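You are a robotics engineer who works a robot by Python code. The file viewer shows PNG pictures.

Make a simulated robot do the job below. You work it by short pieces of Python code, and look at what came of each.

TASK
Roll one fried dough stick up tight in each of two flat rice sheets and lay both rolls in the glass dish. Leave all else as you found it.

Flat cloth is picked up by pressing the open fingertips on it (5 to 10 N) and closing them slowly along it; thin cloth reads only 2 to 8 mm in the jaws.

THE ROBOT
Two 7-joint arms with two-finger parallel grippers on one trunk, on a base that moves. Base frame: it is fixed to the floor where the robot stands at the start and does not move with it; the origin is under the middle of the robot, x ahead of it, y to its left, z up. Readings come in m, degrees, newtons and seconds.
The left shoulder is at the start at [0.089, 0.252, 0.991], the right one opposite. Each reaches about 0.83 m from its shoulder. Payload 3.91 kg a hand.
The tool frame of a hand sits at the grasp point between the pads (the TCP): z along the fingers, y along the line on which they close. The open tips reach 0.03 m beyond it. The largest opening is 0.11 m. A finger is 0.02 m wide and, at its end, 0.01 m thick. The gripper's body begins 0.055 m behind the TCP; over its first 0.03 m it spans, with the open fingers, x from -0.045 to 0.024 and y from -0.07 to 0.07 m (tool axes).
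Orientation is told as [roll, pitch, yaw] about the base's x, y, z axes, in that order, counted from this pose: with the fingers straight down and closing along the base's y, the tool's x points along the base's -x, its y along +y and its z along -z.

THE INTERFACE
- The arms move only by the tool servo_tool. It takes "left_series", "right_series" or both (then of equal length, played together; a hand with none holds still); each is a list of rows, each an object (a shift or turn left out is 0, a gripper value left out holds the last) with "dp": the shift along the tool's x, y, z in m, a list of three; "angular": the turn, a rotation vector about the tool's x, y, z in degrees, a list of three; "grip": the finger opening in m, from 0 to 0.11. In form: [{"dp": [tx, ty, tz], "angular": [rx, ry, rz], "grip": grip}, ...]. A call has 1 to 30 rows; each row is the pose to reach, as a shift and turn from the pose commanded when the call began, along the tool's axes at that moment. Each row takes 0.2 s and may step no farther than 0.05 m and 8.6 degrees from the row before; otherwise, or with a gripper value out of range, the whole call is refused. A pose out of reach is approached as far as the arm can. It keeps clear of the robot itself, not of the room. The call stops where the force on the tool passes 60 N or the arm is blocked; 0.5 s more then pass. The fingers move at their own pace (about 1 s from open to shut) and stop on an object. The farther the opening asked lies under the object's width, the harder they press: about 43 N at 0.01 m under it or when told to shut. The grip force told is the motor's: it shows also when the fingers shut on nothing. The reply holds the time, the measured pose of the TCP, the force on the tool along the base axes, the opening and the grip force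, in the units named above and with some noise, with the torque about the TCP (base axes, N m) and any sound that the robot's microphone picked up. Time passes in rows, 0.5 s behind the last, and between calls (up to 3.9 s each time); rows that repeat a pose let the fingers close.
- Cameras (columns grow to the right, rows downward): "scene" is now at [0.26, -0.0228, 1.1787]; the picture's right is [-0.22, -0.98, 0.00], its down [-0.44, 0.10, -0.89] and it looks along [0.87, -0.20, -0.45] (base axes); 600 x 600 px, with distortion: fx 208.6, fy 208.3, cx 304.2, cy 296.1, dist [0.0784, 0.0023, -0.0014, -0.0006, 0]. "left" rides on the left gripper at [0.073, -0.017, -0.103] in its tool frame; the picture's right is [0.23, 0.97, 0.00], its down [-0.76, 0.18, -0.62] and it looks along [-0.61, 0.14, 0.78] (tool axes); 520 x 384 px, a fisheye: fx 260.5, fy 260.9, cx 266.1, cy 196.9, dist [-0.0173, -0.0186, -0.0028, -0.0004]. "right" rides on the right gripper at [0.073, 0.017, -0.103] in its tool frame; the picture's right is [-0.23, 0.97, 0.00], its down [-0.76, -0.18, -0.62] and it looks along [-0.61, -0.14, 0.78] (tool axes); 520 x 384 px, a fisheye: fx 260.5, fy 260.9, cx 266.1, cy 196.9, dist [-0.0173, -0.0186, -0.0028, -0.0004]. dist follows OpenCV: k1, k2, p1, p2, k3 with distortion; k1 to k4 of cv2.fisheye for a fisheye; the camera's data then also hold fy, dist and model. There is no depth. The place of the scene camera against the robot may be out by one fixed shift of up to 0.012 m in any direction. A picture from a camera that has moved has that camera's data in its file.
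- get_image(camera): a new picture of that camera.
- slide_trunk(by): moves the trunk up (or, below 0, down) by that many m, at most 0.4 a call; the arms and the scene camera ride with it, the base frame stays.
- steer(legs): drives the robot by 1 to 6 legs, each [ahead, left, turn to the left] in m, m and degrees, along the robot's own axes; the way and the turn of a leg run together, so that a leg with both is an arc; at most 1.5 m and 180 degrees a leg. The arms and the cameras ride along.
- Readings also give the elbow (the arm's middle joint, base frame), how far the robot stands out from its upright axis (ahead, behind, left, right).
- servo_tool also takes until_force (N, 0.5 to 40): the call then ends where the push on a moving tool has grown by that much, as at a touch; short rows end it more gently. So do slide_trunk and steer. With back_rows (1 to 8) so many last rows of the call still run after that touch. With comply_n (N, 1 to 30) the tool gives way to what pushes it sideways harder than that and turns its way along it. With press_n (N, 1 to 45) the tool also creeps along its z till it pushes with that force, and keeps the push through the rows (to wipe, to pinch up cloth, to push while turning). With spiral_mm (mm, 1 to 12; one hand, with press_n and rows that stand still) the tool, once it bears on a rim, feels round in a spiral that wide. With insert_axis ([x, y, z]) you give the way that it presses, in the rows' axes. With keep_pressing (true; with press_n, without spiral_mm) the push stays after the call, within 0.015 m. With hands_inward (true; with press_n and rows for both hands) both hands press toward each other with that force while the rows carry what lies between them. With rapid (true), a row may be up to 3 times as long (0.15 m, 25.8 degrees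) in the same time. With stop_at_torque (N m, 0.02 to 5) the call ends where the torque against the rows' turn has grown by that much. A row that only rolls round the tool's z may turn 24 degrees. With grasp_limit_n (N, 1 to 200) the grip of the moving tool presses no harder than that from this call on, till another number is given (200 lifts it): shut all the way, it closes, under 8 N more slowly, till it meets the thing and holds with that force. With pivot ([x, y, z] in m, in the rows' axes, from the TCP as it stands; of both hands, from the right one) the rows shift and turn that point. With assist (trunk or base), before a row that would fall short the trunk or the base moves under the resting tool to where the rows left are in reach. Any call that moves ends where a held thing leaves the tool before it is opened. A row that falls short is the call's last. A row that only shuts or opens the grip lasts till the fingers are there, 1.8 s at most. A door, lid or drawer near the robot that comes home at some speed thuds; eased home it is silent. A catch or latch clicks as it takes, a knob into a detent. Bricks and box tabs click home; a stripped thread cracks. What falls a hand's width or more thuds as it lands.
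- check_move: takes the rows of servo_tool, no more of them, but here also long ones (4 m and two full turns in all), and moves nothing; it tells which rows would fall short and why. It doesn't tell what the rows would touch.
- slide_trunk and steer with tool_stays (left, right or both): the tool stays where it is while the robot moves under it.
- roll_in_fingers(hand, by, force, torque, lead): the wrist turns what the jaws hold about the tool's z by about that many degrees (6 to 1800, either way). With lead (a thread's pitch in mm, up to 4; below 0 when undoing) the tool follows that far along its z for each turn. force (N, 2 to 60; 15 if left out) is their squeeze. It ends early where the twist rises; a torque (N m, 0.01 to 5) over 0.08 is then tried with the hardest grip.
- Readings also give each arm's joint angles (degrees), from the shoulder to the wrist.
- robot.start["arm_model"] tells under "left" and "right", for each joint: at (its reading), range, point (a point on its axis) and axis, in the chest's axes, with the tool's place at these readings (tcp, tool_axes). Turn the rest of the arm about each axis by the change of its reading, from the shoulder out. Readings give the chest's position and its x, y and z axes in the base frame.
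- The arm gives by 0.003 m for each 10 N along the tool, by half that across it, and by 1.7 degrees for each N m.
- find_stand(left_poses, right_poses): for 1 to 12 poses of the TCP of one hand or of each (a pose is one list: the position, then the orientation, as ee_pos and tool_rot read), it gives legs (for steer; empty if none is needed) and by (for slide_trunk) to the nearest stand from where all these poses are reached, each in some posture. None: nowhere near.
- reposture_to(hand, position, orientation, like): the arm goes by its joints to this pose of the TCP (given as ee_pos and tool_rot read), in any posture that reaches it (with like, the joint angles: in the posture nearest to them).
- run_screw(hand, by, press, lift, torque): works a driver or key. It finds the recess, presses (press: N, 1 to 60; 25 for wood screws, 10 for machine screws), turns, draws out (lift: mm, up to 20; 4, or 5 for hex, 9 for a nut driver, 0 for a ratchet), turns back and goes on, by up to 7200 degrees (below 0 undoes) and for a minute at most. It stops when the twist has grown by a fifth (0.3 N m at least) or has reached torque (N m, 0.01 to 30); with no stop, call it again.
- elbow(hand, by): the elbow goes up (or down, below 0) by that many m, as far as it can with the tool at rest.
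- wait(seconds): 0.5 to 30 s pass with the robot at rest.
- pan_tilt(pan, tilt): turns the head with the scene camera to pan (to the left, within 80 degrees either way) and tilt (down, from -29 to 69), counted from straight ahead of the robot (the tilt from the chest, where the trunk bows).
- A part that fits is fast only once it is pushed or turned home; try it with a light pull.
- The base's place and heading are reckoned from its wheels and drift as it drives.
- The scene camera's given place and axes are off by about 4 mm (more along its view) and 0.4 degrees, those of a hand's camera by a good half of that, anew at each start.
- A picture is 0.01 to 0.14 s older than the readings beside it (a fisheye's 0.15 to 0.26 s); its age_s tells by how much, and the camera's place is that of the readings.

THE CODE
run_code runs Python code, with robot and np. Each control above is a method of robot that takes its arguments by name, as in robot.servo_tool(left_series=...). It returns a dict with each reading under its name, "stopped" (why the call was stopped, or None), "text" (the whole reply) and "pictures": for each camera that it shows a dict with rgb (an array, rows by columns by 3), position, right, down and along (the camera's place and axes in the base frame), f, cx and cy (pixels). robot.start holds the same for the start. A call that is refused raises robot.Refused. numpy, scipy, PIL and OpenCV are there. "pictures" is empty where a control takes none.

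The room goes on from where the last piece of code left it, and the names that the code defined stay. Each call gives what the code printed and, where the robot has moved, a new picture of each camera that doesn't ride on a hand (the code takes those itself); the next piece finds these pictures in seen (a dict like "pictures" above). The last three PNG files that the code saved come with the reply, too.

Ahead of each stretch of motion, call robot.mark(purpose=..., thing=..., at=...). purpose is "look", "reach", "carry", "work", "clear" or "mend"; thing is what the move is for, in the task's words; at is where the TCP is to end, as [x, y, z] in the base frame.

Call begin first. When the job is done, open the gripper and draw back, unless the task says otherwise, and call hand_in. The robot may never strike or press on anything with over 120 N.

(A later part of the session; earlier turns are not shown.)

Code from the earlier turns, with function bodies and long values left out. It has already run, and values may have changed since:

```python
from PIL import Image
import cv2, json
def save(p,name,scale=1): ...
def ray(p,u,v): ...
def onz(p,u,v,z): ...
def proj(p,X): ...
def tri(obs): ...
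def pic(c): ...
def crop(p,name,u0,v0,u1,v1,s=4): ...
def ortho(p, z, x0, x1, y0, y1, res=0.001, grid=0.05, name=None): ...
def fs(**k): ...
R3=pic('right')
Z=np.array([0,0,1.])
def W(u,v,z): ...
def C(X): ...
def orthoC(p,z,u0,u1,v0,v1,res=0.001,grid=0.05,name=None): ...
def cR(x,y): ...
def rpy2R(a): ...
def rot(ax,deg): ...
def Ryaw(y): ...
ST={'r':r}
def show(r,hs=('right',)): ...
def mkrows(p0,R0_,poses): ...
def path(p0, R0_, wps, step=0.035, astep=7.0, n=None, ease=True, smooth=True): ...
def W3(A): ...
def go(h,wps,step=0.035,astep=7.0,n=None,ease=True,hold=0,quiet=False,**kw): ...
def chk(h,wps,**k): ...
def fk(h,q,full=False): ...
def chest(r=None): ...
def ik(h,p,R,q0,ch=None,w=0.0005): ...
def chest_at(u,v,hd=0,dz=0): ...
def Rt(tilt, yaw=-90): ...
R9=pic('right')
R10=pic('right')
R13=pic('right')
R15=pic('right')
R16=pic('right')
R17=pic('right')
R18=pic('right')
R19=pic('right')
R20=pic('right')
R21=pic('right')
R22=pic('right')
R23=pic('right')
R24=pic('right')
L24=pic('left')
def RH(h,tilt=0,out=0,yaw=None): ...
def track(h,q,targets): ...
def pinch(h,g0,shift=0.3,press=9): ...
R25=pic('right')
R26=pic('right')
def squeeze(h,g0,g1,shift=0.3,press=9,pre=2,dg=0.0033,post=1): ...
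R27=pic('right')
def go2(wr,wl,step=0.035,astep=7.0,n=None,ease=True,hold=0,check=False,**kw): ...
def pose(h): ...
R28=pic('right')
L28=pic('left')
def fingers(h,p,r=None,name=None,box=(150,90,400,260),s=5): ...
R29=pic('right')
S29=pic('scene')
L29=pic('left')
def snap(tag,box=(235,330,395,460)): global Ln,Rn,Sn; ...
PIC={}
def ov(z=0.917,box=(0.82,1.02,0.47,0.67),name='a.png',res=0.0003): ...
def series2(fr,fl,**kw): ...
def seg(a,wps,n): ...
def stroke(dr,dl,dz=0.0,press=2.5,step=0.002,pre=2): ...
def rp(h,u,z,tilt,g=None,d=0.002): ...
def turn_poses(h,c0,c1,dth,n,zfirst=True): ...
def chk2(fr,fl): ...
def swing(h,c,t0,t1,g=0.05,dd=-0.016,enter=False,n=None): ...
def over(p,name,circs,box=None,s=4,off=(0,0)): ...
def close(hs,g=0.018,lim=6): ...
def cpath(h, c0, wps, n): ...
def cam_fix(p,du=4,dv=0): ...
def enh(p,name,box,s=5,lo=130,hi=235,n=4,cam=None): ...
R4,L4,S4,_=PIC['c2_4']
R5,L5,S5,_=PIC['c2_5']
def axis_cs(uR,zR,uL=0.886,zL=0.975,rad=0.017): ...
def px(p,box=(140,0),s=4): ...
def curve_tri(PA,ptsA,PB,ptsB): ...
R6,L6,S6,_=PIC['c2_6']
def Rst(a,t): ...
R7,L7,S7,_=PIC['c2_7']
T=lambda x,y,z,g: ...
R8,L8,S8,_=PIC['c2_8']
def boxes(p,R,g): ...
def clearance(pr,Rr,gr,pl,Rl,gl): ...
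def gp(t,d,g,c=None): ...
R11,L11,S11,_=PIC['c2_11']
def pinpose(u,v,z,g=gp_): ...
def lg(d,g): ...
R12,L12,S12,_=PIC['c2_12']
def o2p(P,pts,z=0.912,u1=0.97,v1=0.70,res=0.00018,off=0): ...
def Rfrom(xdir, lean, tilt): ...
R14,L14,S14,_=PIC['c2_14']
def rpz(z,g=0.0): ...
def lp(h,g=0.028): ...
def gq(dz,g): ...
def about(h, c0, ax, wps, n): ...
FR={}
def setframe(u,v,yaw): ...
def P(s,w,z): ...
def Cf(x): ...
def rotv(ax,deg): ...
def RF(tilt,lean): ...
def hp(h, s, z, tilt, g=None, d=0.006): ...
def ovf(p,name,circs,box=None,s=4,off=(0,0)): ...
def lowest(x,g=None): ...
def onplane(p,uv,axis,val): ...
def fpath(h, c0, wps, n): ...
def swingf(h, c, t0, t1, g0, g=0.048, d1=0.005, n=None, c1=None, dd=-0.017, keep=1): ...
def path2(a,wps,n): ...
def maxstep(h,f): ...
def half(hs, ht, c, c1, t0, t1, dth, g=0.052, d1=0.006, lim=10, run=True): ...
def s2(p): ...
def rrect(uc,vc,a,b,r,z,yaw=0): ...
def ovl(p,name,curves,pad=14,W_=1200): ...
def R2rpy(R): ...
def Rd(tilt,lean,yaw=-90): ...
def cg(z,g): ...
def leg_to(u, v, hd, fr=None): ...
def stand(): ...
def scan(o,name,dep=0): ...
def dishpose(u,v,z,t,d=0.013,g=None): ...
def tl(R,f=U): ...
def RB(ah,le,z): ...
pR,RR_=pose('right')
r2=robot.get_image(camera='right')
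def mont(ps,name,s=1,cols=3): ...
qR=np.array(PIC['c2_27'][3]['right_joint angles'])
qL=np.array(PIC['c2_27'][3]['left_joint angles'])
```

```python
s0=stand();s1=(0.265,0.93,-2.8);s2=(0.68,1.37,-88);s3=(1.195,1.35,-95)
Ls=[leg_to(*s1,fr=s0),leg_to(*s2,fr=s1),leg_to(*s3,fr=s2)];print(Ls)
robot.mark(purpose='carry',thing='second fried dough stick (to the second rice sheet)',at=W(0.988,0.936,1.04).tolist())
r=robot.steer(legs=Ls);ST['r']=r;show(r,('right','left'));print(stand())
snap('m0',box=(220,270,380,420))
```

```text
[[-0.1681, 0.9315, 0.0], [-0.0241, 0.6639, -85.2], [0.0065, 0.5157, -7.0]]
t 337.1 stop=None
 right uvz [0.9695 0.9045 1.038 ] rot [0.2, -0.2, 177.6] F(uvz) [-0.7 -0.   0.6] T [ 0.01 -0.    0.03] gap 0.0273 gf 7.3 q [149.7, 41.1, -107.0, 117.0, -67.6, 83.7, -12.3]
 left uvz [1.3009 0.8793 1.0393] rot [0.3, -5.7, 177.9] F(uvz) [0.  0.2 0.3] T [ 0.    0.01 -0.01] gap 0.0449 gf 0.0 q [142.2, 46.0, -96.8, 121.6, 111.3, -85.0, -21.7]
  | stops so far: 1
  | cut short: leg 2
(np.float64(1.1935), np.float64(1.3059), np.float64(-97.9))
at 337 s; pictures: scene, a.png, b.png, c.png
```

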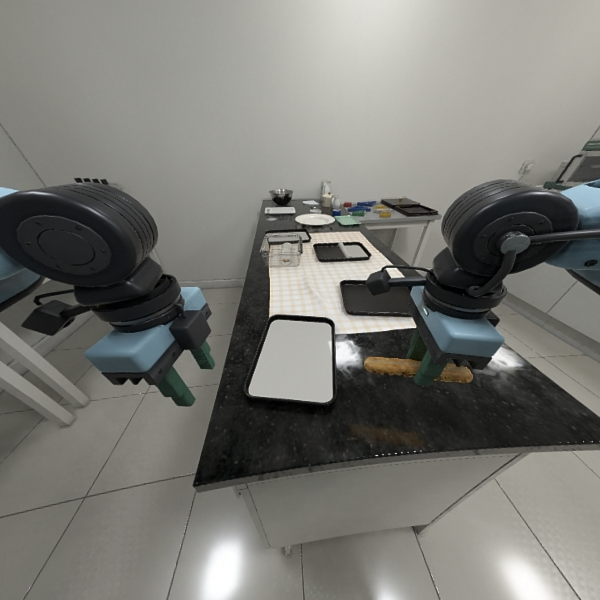

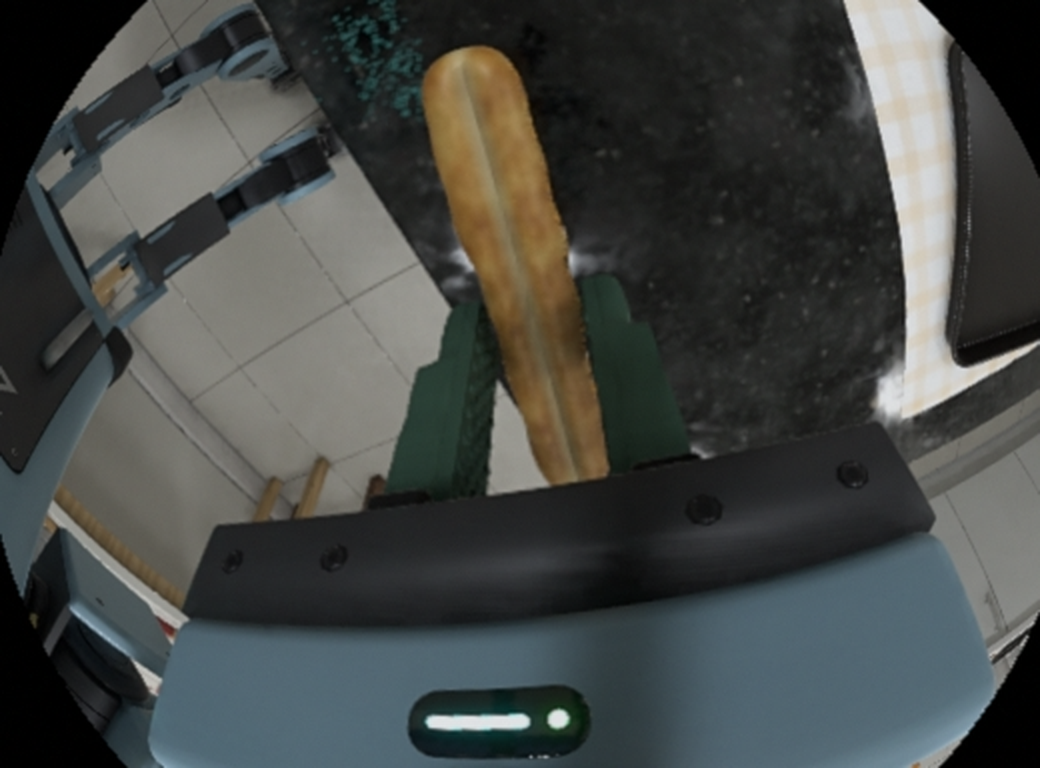

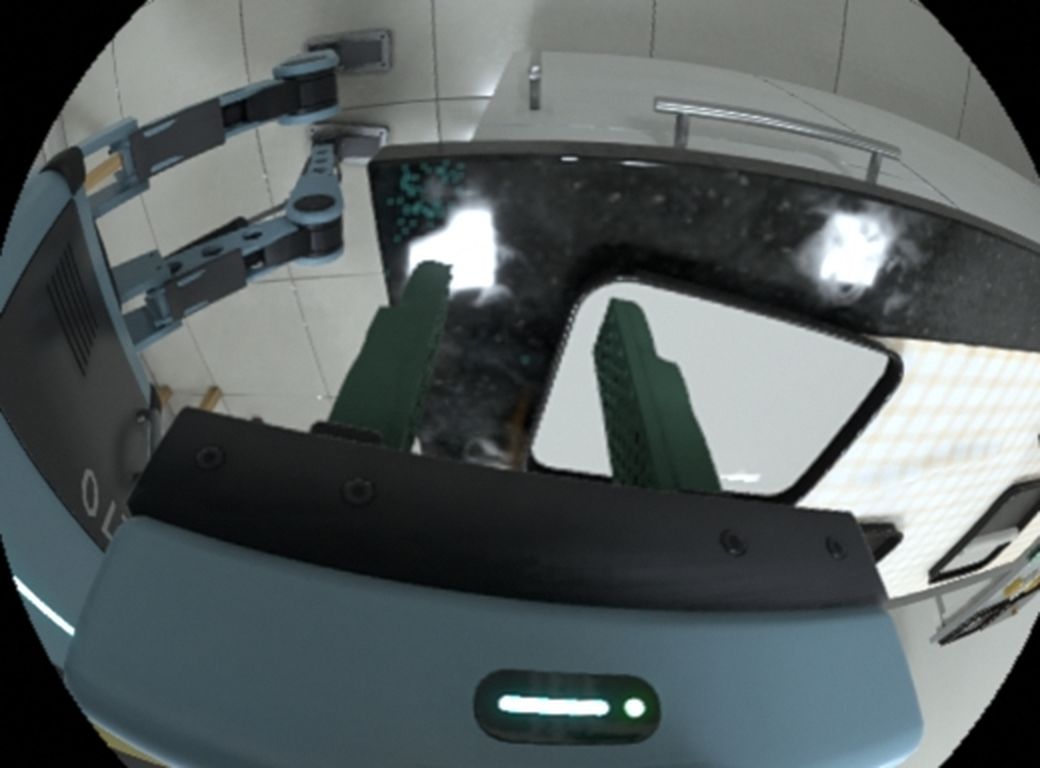

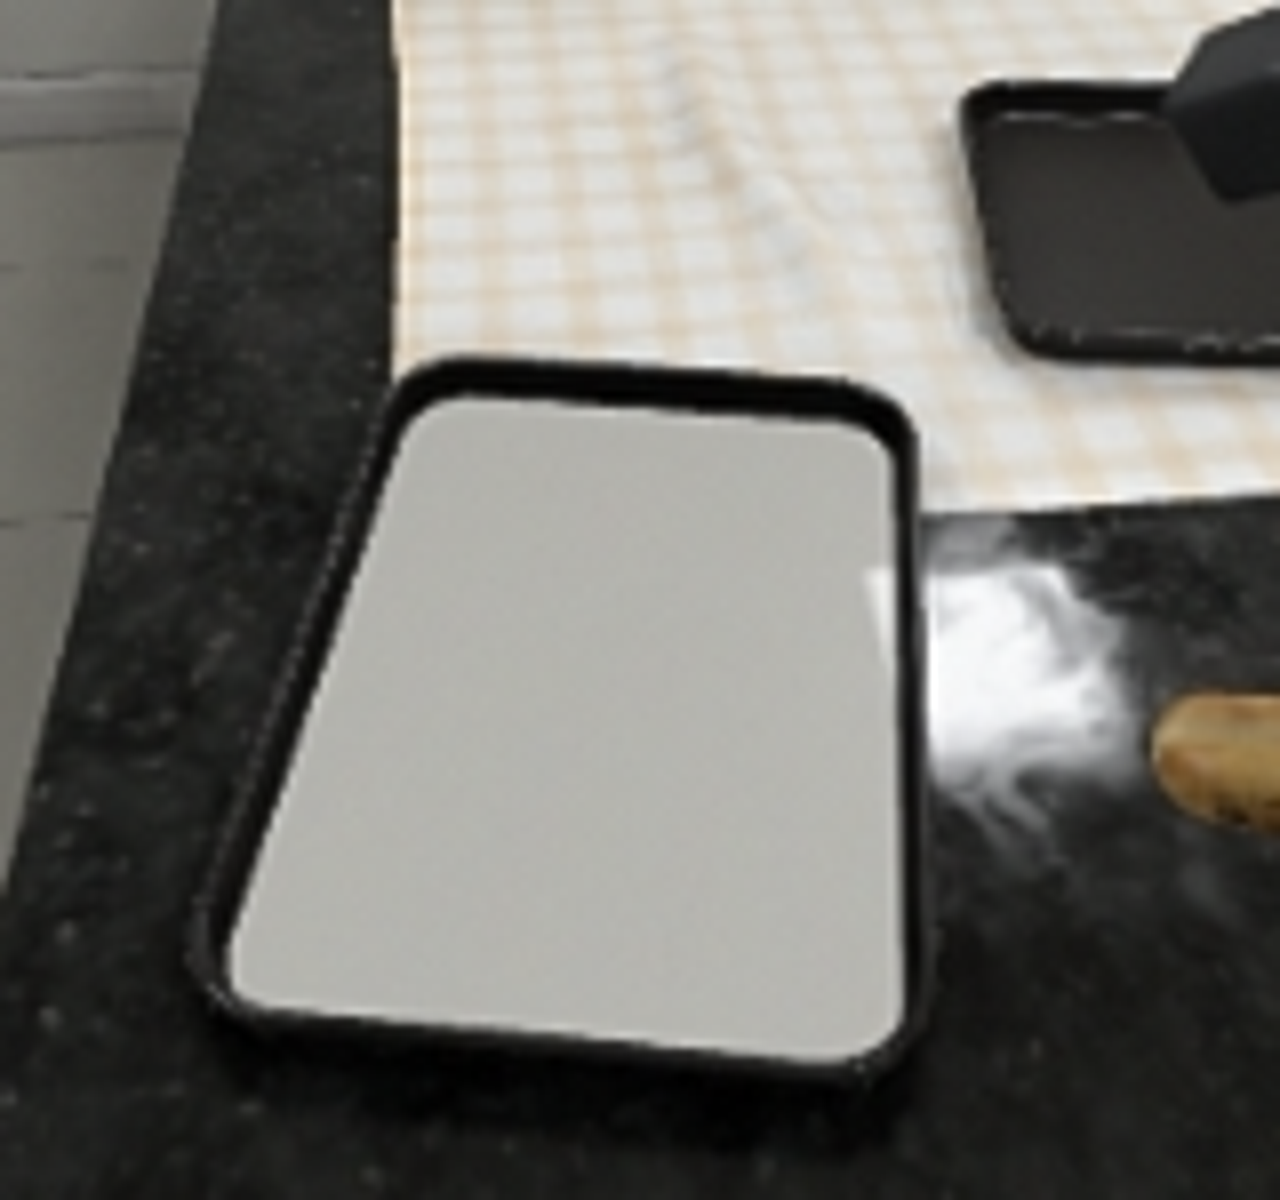

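```python
def orthoF(p,z,s0,s1,w0,w1,res=0.00025,grid=0.02,name=None):
    xs=np.arange(s1,s0,-res);ys=np.arange(w1,w0,-res)
    X,Y=np.meshgrid(xs,ys,indexing='ij')
    Pp=FR['o']+X.ravel()[:,None]*FR['f']+Y.ravel()[:,None]*FR['a']+z*Z
    uv=proj(p,Pp)
    if p.get('model')!='fisheye':
        bad=((Pp-p['position'])@p['along'])<0.02; uv[bad]=-1
    m=uv.reshape(X.shape+(2,)).astype(np.float32)
    im=np.ascontiguousarray(cv2.remap(np.asarray(p['rgb']).astype(np.uint8),m[...,0],m[...,1],cv2.INTER_CUBIC))
    for x in np.arange(np.ceil(s0/grid)*grid,s1,grid):
        r_=int(round((s1-x)/res));cv2.putText(im,'%.2f'%x,(2,r_+4),0,0.4,(255,0,0),1)
        for y in np.arange(np.ceil(w0/grid)*grid,w1,grid):
            c=int(round((w1-y)/res));cv2.drawMarker(im,(c,r_),(255,0,0),cv2.MARKER_CROSS,5,1)
    for y in np.arange(np.ceil(w0/grid)*grid,w1,grid):
        c=int(round((w1-y)/res));cv2.putText(im,'%.2f'%y,(c-15,12),0,0.4,(255,0,0),1)
    if name: Image.fromarray(im).save(name)
    return im
orthoC(Sn,0.9055,1.0,1.34,0.6,1.02,res=0.0004,grid=0.02,name='a.png')
orthoC(Ln,0.9055,1.0,1.34,0.6,1.02,res=0.0004,grid=0.02,name='b.png')
print(ST['r']['text'][-600:])
print('face',C(onz(Sn,268,549,0)),C(onz(Sn,413,526,0)),'feet',C(onz(Ln,195,25,0.02)),C(onz(Ln,194,72,0.02)))
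```

```text
089, 1.038]
right_tool_rot: [0.2, -0.2, 177.6]
right_wrist_force: [-0.7, -0.2, 0.6]
right_ft_torque: [0.01, 0.0, 0.03]
right_finger_gap: 0.0273
right_grip_force: 7.3
right_joint angles: [149.7, 41.1, -107.0, 117.0, -67.6, 83.7, -12.3]
right_elbow: [0.4674, 1.1933, 1.2494]
trunk travel left (down, up): [-0.382, 0.132]
robot x, y, heading: [0.8906, 1.5286, -85.7]
stands out: [0.487, 0.297, 0.538, 0.52]
chest position: [0.8957, 1.4783, 1.1275]
chest axes: [[0.0645, -0.8775, -0.4752], [0.9973, 0.0735, -0.0004], [0.0353, -0.4739, 0.8799]]
head pan, tilt: [0.1, 35.0]
stops so far: 1
cut short: leg 2
face [1.2797 0.9095 0.    ] [0.6962 0.9273 0.    ] feet [1.2962 1.1927 0.02  ] [1.0757 1.2224 0.02  ]
at 337 s; pictures: a.png, b.png
```

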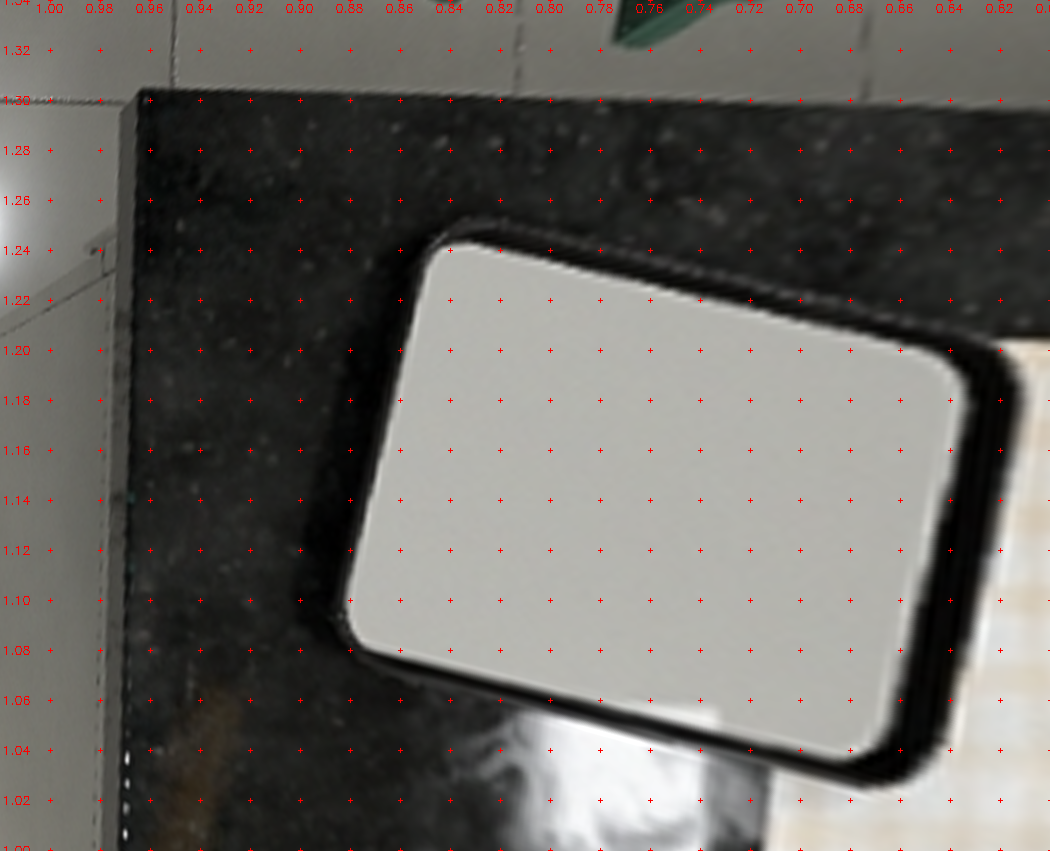

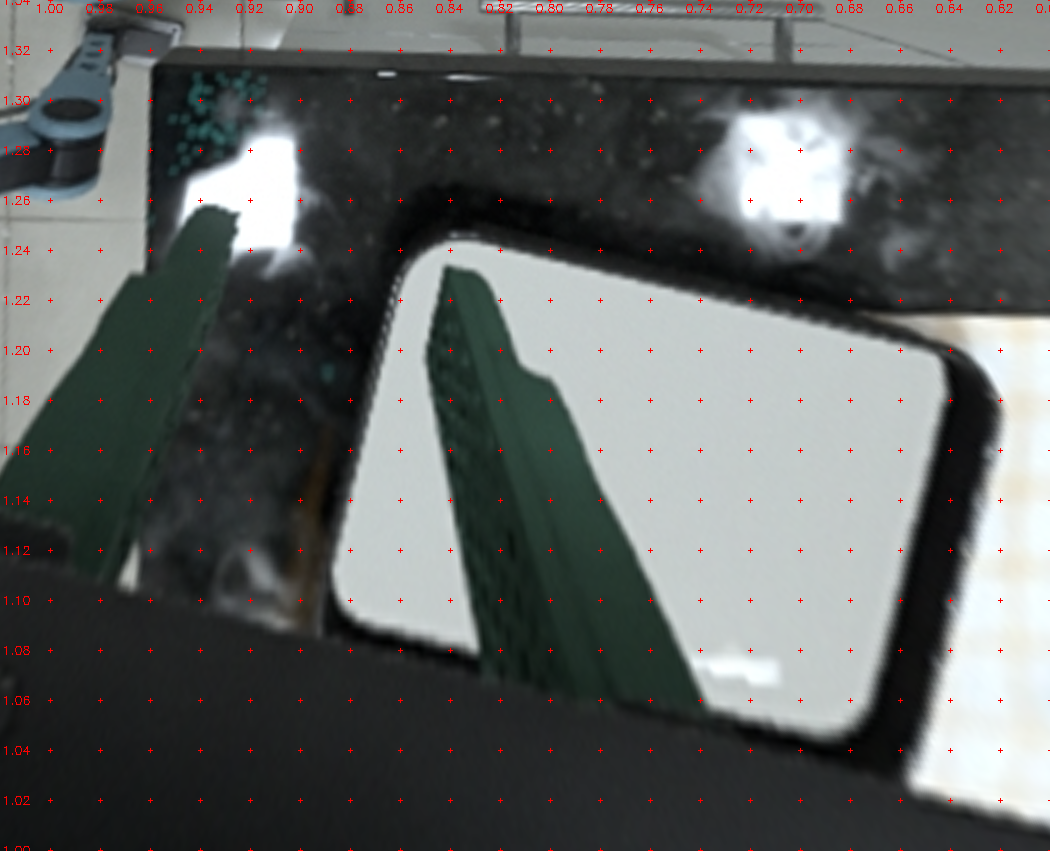

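```python
robot.mark(purpose='carry',thing='second fried dough stick (to the second rice sheet)',at=W(0.961,0.845,1.04).tolist())
r=robot.steer(legs=[[0.06,0.0,0.0]]);ST['r']=r;show(r,('right','left'));print(stand())
snap('m1',box=(210,300,370,460))
setframe(1.167,0.870,-102.9)
orthoF(Sn,0.9055,-0.03,0.25,-0.125,0.125,res=0.0003,name='a.png')
orthoF(Ln,0.9055,-0.03,0.25,-0.125,0.125,res=0.0003,name='b.png')
orthoF(Rn,0.9055,-0.03,0.25,-0.125,0.125,res=0.0003,name='c.png')
```

```text
t 338.4 stop=None
 right uvz [0.9603 0.8448 1.0383] rot [0.1, -0.2, 177.6] F(uvz) [-0.3 -0.3 -0.7] T [ 0.04 -0.02 -0.01] gap 0.0273 gf 7.4 q [149.6, 41.1, -107.0, 117.0, -67.6, 83.7, -12.3]
 left uvz [1.2916 0.8217 1.0382] rot [0.3, -5.7, 177.9] F(uvz) [-0.6 -0.6  1. ] T [-0.01  0.    0.02] gap 0.0449 gf 0.0 q [142.2, 46.0, -96.8, 121.6, 111.3, -85.0, -21.7]
  | stops so far: 1
(np.float64(1.1878), np.float64(1.2474), np.float64(-97.9))
at 338 s; pictures: scene, a.png, b.png, c.png
```

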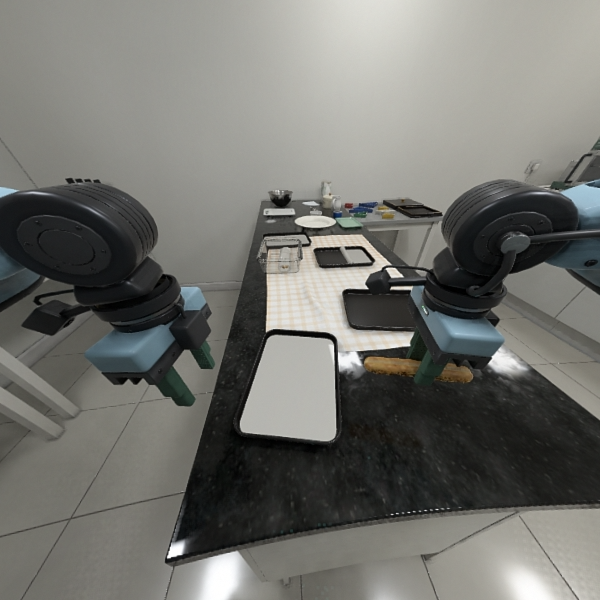

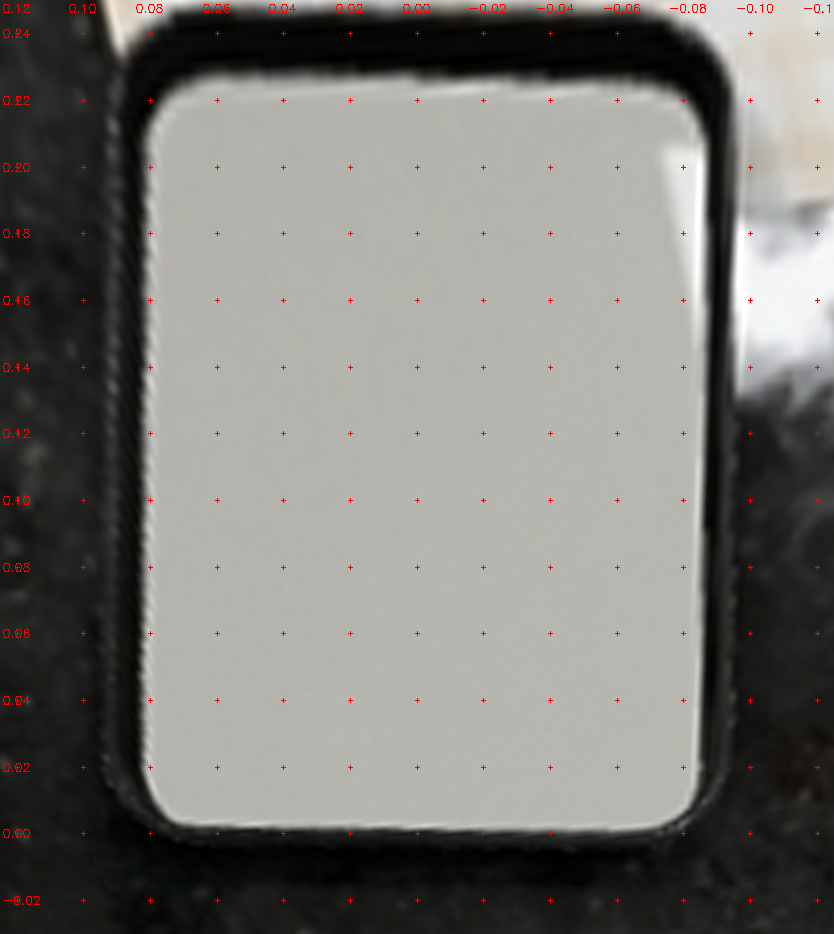

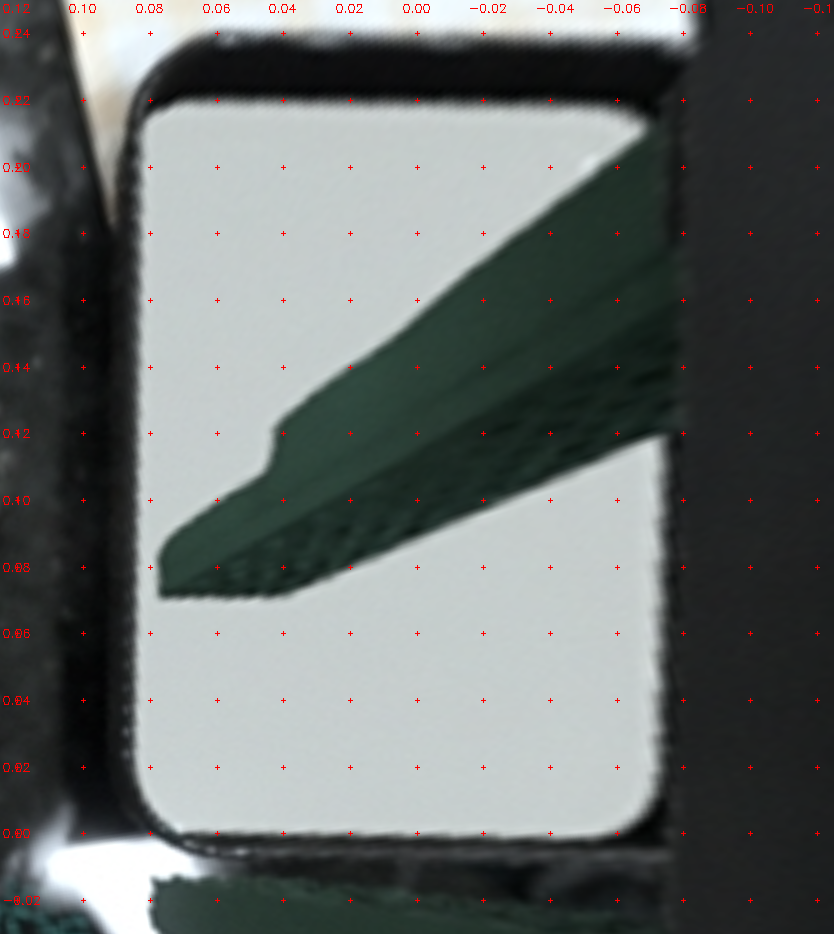

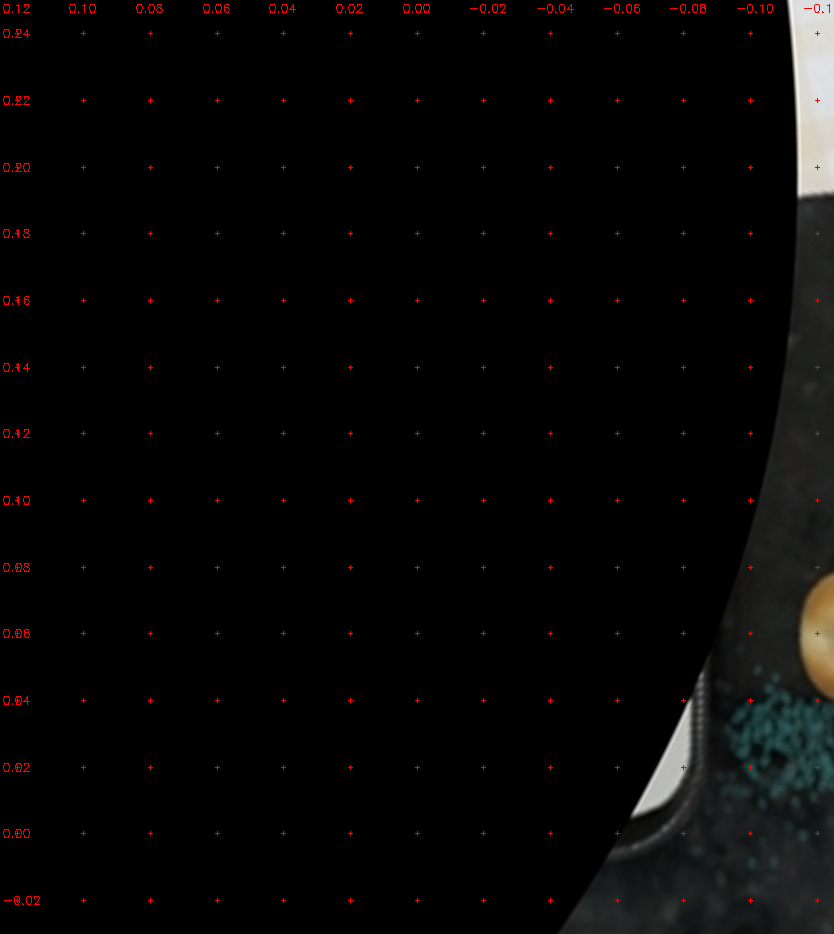

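```python
def cr(p,box,s):
    return {'rgb':np.array(Image.fromarray(p['rgb']).crop(box).resize(((box[2]-box[0])*s,(box[3]-box[1])*s),Image.BICUBIC))}
tags=[30,31,32,33,34,35]
tags=[t if t in PIC else str(t) for t in tags]
mont([cr(PIC[t][2],(235,330,395,460),3) for t in tags],'a.png')
mont([PIC[t][0] for t in tags],'b.png')
mont([R25,R26,R27,R28,R29,L24,L28,L29,cr(S29,(235,330,395,460),3)],'c.png')
```

```text
at 338 s; pictures: a.png, b.png, c.png
```

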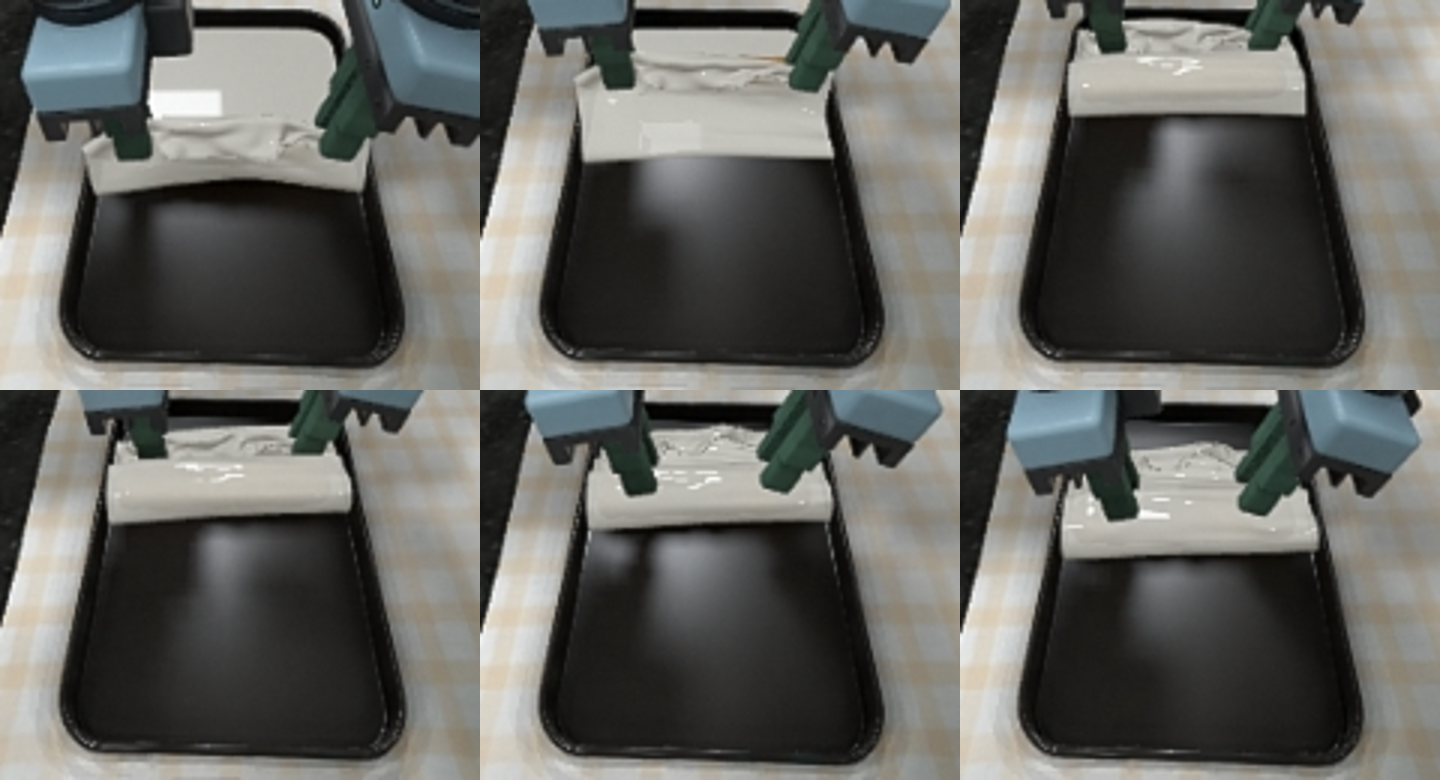

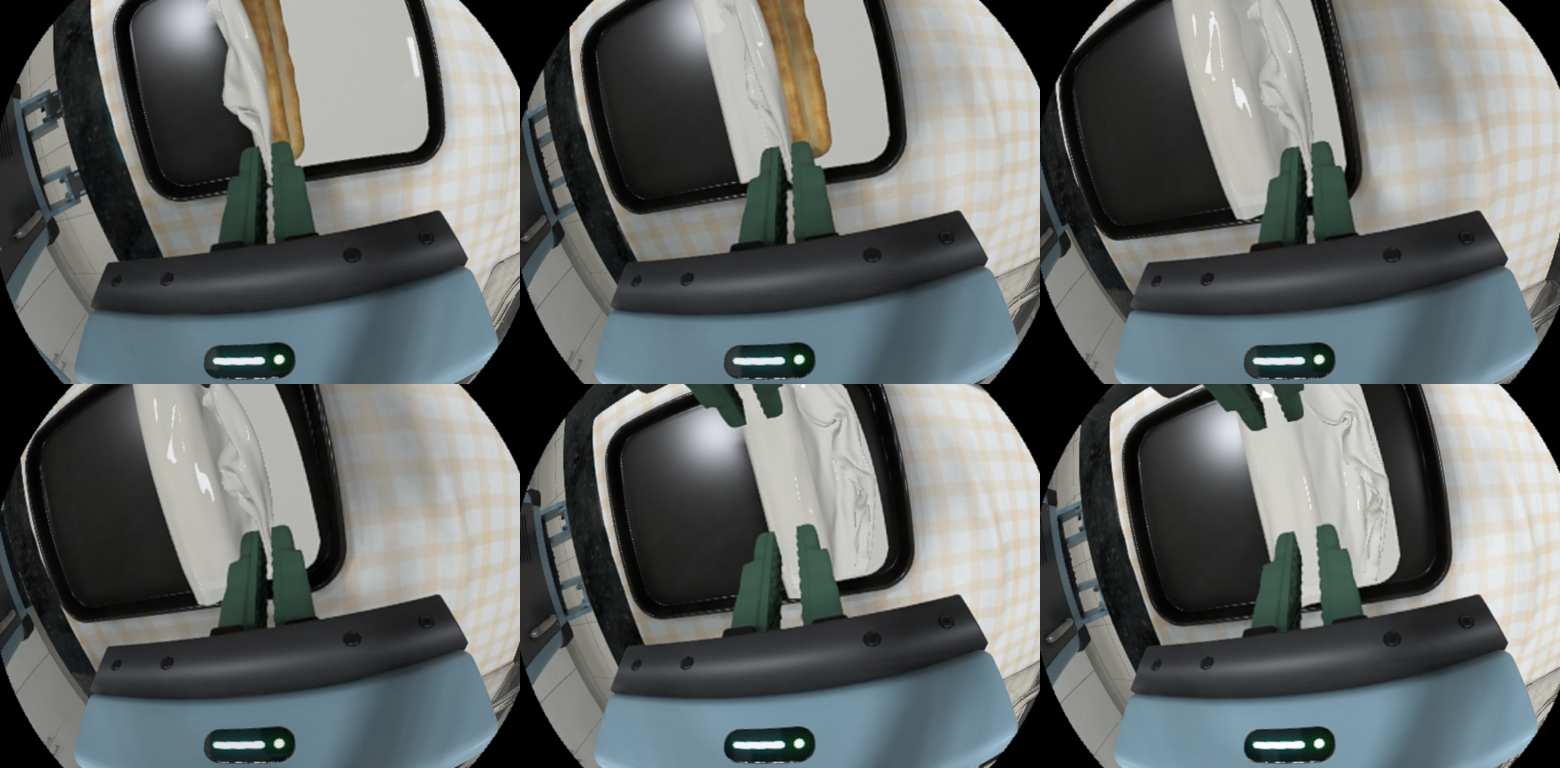

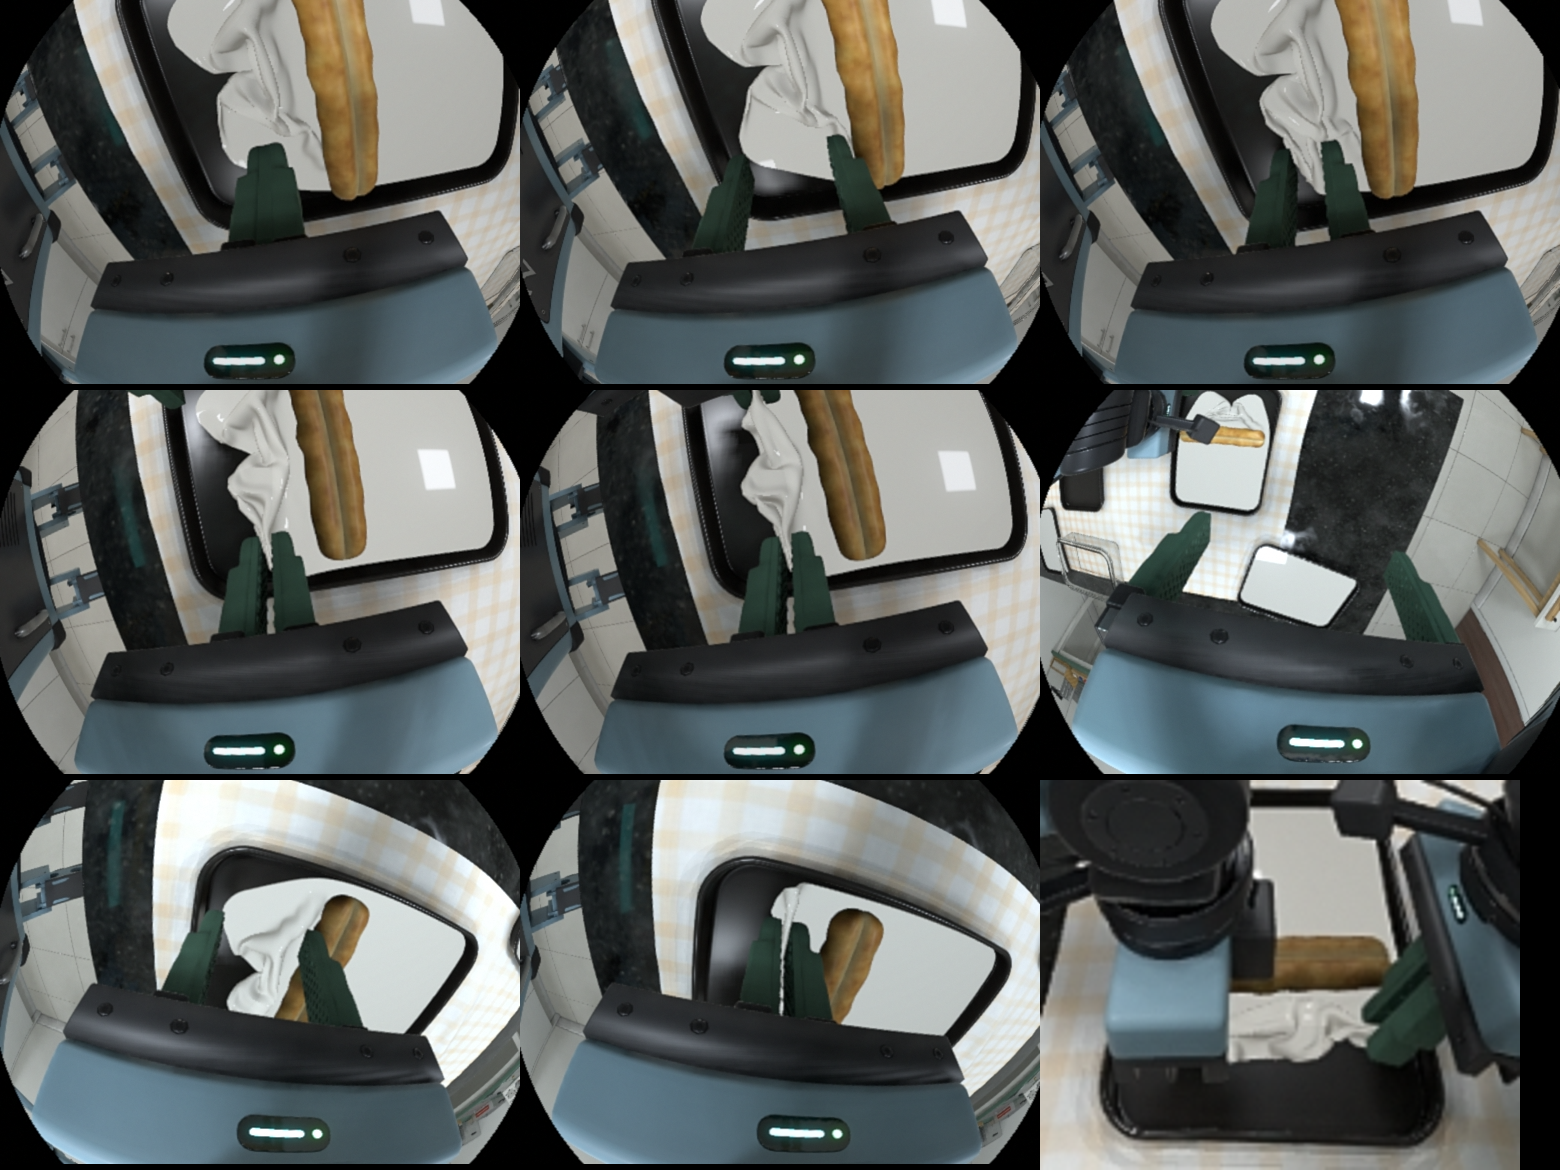

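```python
ps=[R12,R13,R14,R15,R16,R17,R18,R19,R20,R21,R22,R23,R24,R25]
mont(ps[:9],'a.png');mont(ps[9:],'b.png')
for i,p_ in zip(range(12,26),ps):
    Rt=None
    print(i,np.round(C(p_['position']),4),np.round(C(p_['along']),2))
```

```text
12 [0.8914 0.5868 1.0991] [-0.22 -0.05 -0.98]
13 [0.8133 0.6487 1.0608] [-0.14 -0.6  -0.79]
14 [0.8705 0.5628 1.1052] [-0.1  -0.2  -0.97]
15 [0.871  0.6469 1.0612] [-0.14 -0.6  -0.78]
16 [0.8232 0.6468 1.0611] [-0.14 -0.61 -0.78]
17 [0.8192 0.6521 1.0385] [-0.15 -0.61 -0.78]
18 [0.8179 0.6492 1.0389] [-0.14 -0.6  -0.78]
19 [0.8259 0.6514 1.0592] [-0.14 -0.61 -0.78]
20 [0.8322 0.6496 1.0384] [-0.14 -0.61 -0.78]
21 [0.8362 0.6502 1.0381] [-0.14 -0.6  -0.78]
22 [0.8526 0.6521 1.0742] [-0.14 -0.61 -0.78]
23 [0.8214 0.6501 1.0415] [-0.14 -0.6  -0.78]
24 [0.8227 0.6022 1.0882] [-0.15 -0.61 -0.78]
25 [0.8245 0.6006 1.0387] [-0.14 -0.61 -0.78]
at 338 s; pictures: a.png, b.png
```

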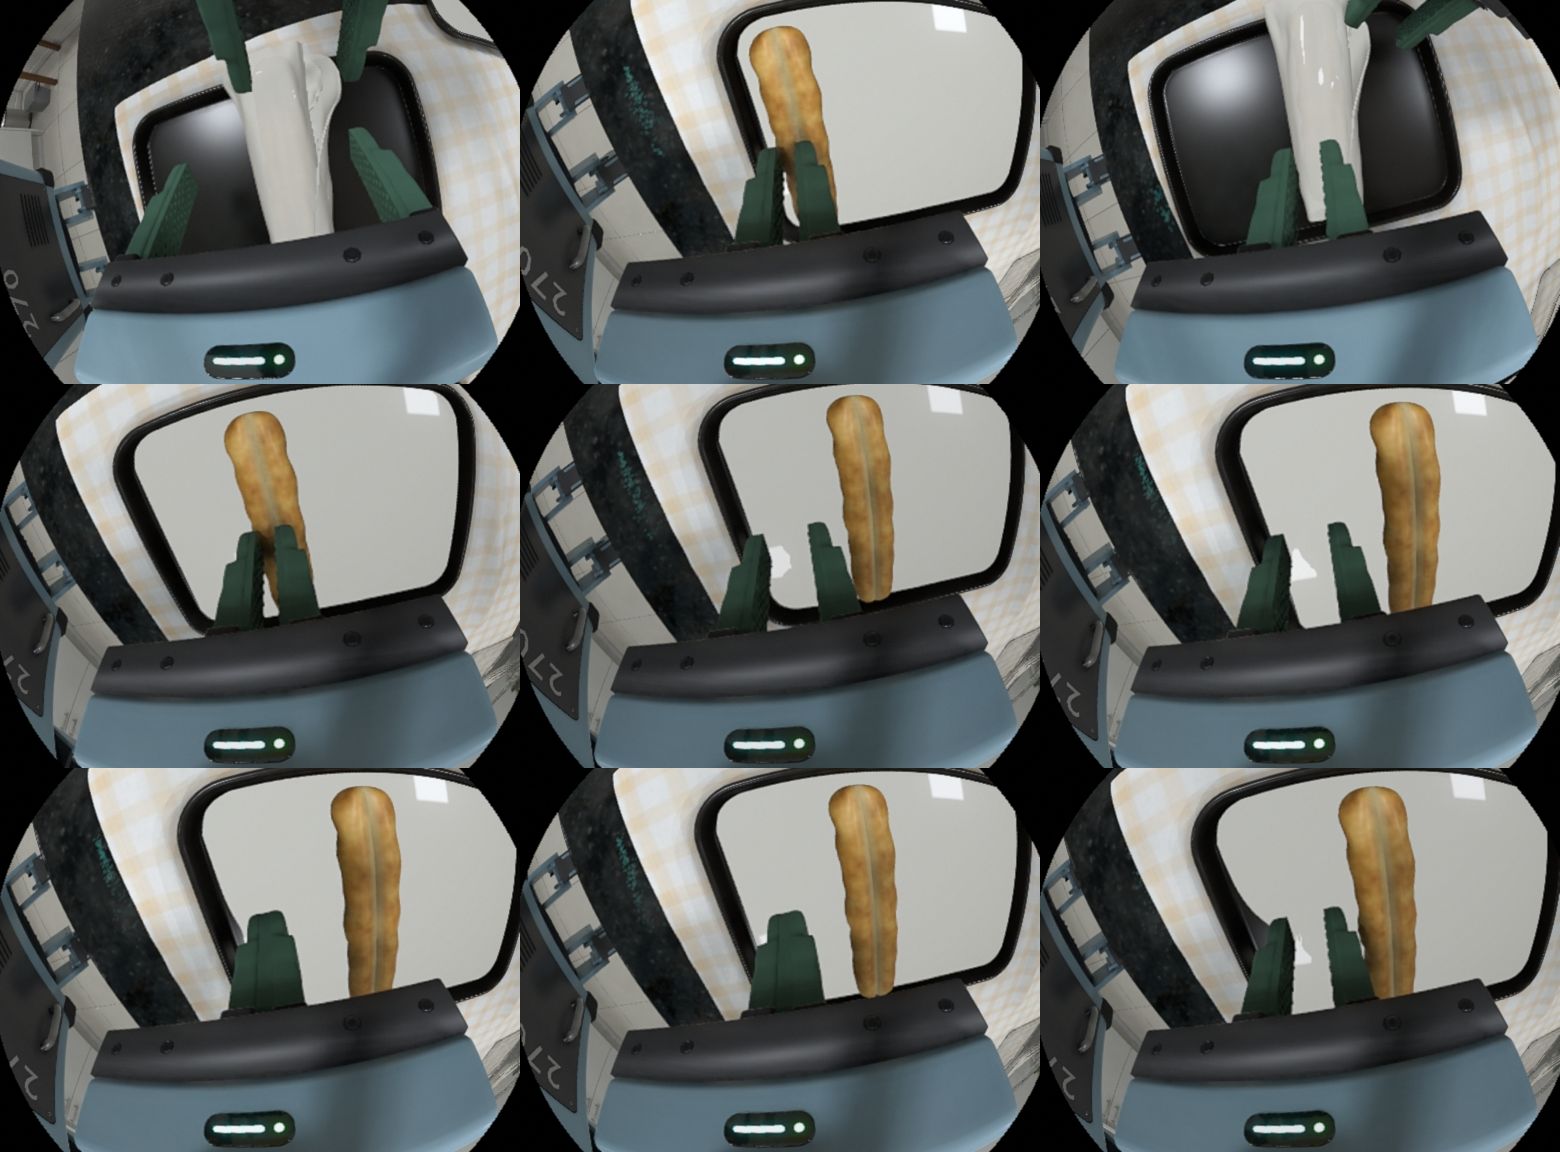

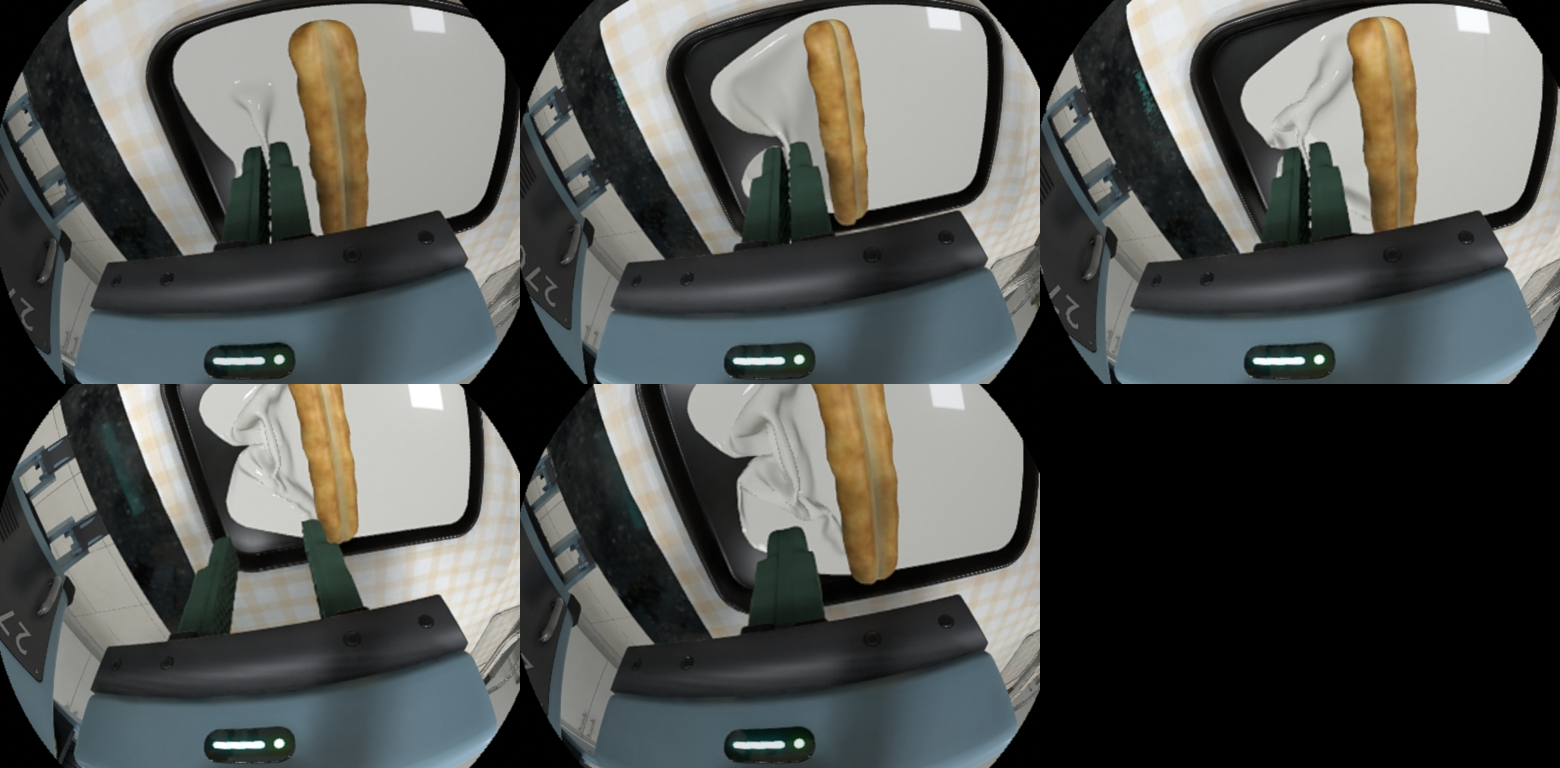

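```python
o_=P(0.001,-0.001,0);c_=C(o_);setframe(c_[0],c_[1],-103.3);FW=FR['f'];THING='second rice sheet with its dough stick'
print('L28 along',np.round(C(L28['along']),2),'L29',np.round(C(L29['along']),2),'vertical',np.round(C(PIC['k0'][1]['along']),2))
pR,RR_=pose('right');pL,RL=pose('left');print(Cf(pR),Cf(pL))
SC=0.098
wr=[(P(0.085,-0.07,0.985),RF(0,0)),(P(SC,0.001,0.960),RF(0,0))]
fr=path(pR,RR_,wr,step=0.028)
print(len(fr),[clearance(x[0],x[1],0.027,pL,RL,0.045) for x in fr[-5:]])
chk('right',wr)
```

```text
L28 along [ 0.14 -0.61 -0.78] L29 [ 0.14 -0.61 -0.78] vertical [ 0.08 -0.62 -0.78]
[ 0.071  -0.1944  1.0383] [0.0173 0.1334 1.0382]
9 [(np.float64(0.0807), 2, 0), (np.float64(0.0533), 2, 0), (np.float64(0.0302), 2, 0), (np.float64(0.0153), 2, 0), (np.float64(0.0151), 2, 0)]
every row is in reach
at 338 s; pictures: scene
```

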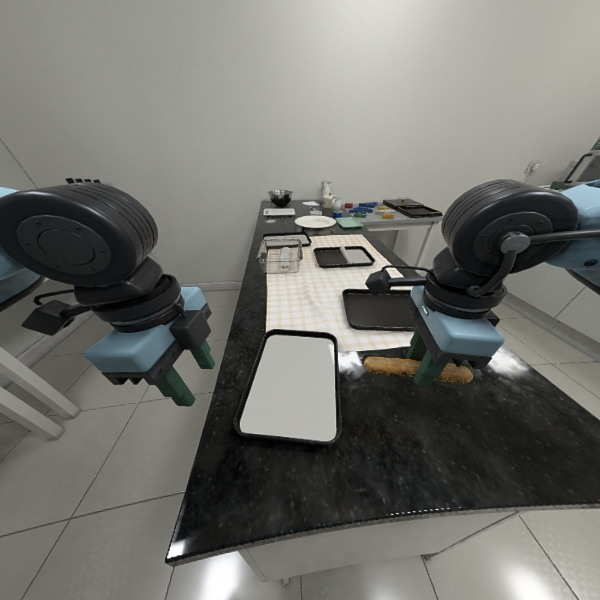

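```python
robot.mark(purpose='carry',thing='second fried dough stick (onto the second rice sheet)',at=P(SC,0.001,0.943).tolist())
r=go('right',[(P(0.085,-0.075,0.982),RF(0,0)),(P(SC,0.001,0.955),RF(0,0))],step=0.028)
snap('m2',box=(210,320,370,460))
orthoF(Rn,0.9055,-0.03,0.25,-0.125,0.125,res=0.0003,name='a.png')
print(Cf(ST['r']['right_ee_pos']))
```

```text
t 340.7 stop=None
 right uvz [1.145  0.7766 0.9545] rot [0.1, 0.2, 178.7] F(uvz) [-0.   0.3  0.3] T [-0.01  0.02 -0.01] gap 0.0273 gf 6.9 q [136.7, 7.2, -107.3, 91.4, -71.8, 75.2, -5.4]
  | right joints allow a turn about the tool's z of: [200.0, -170.0]
  | stops so far: 1
[0.0949 0.001  0.9545]
at 341 s; pictures: scene, b.png, c.png, a.png
```

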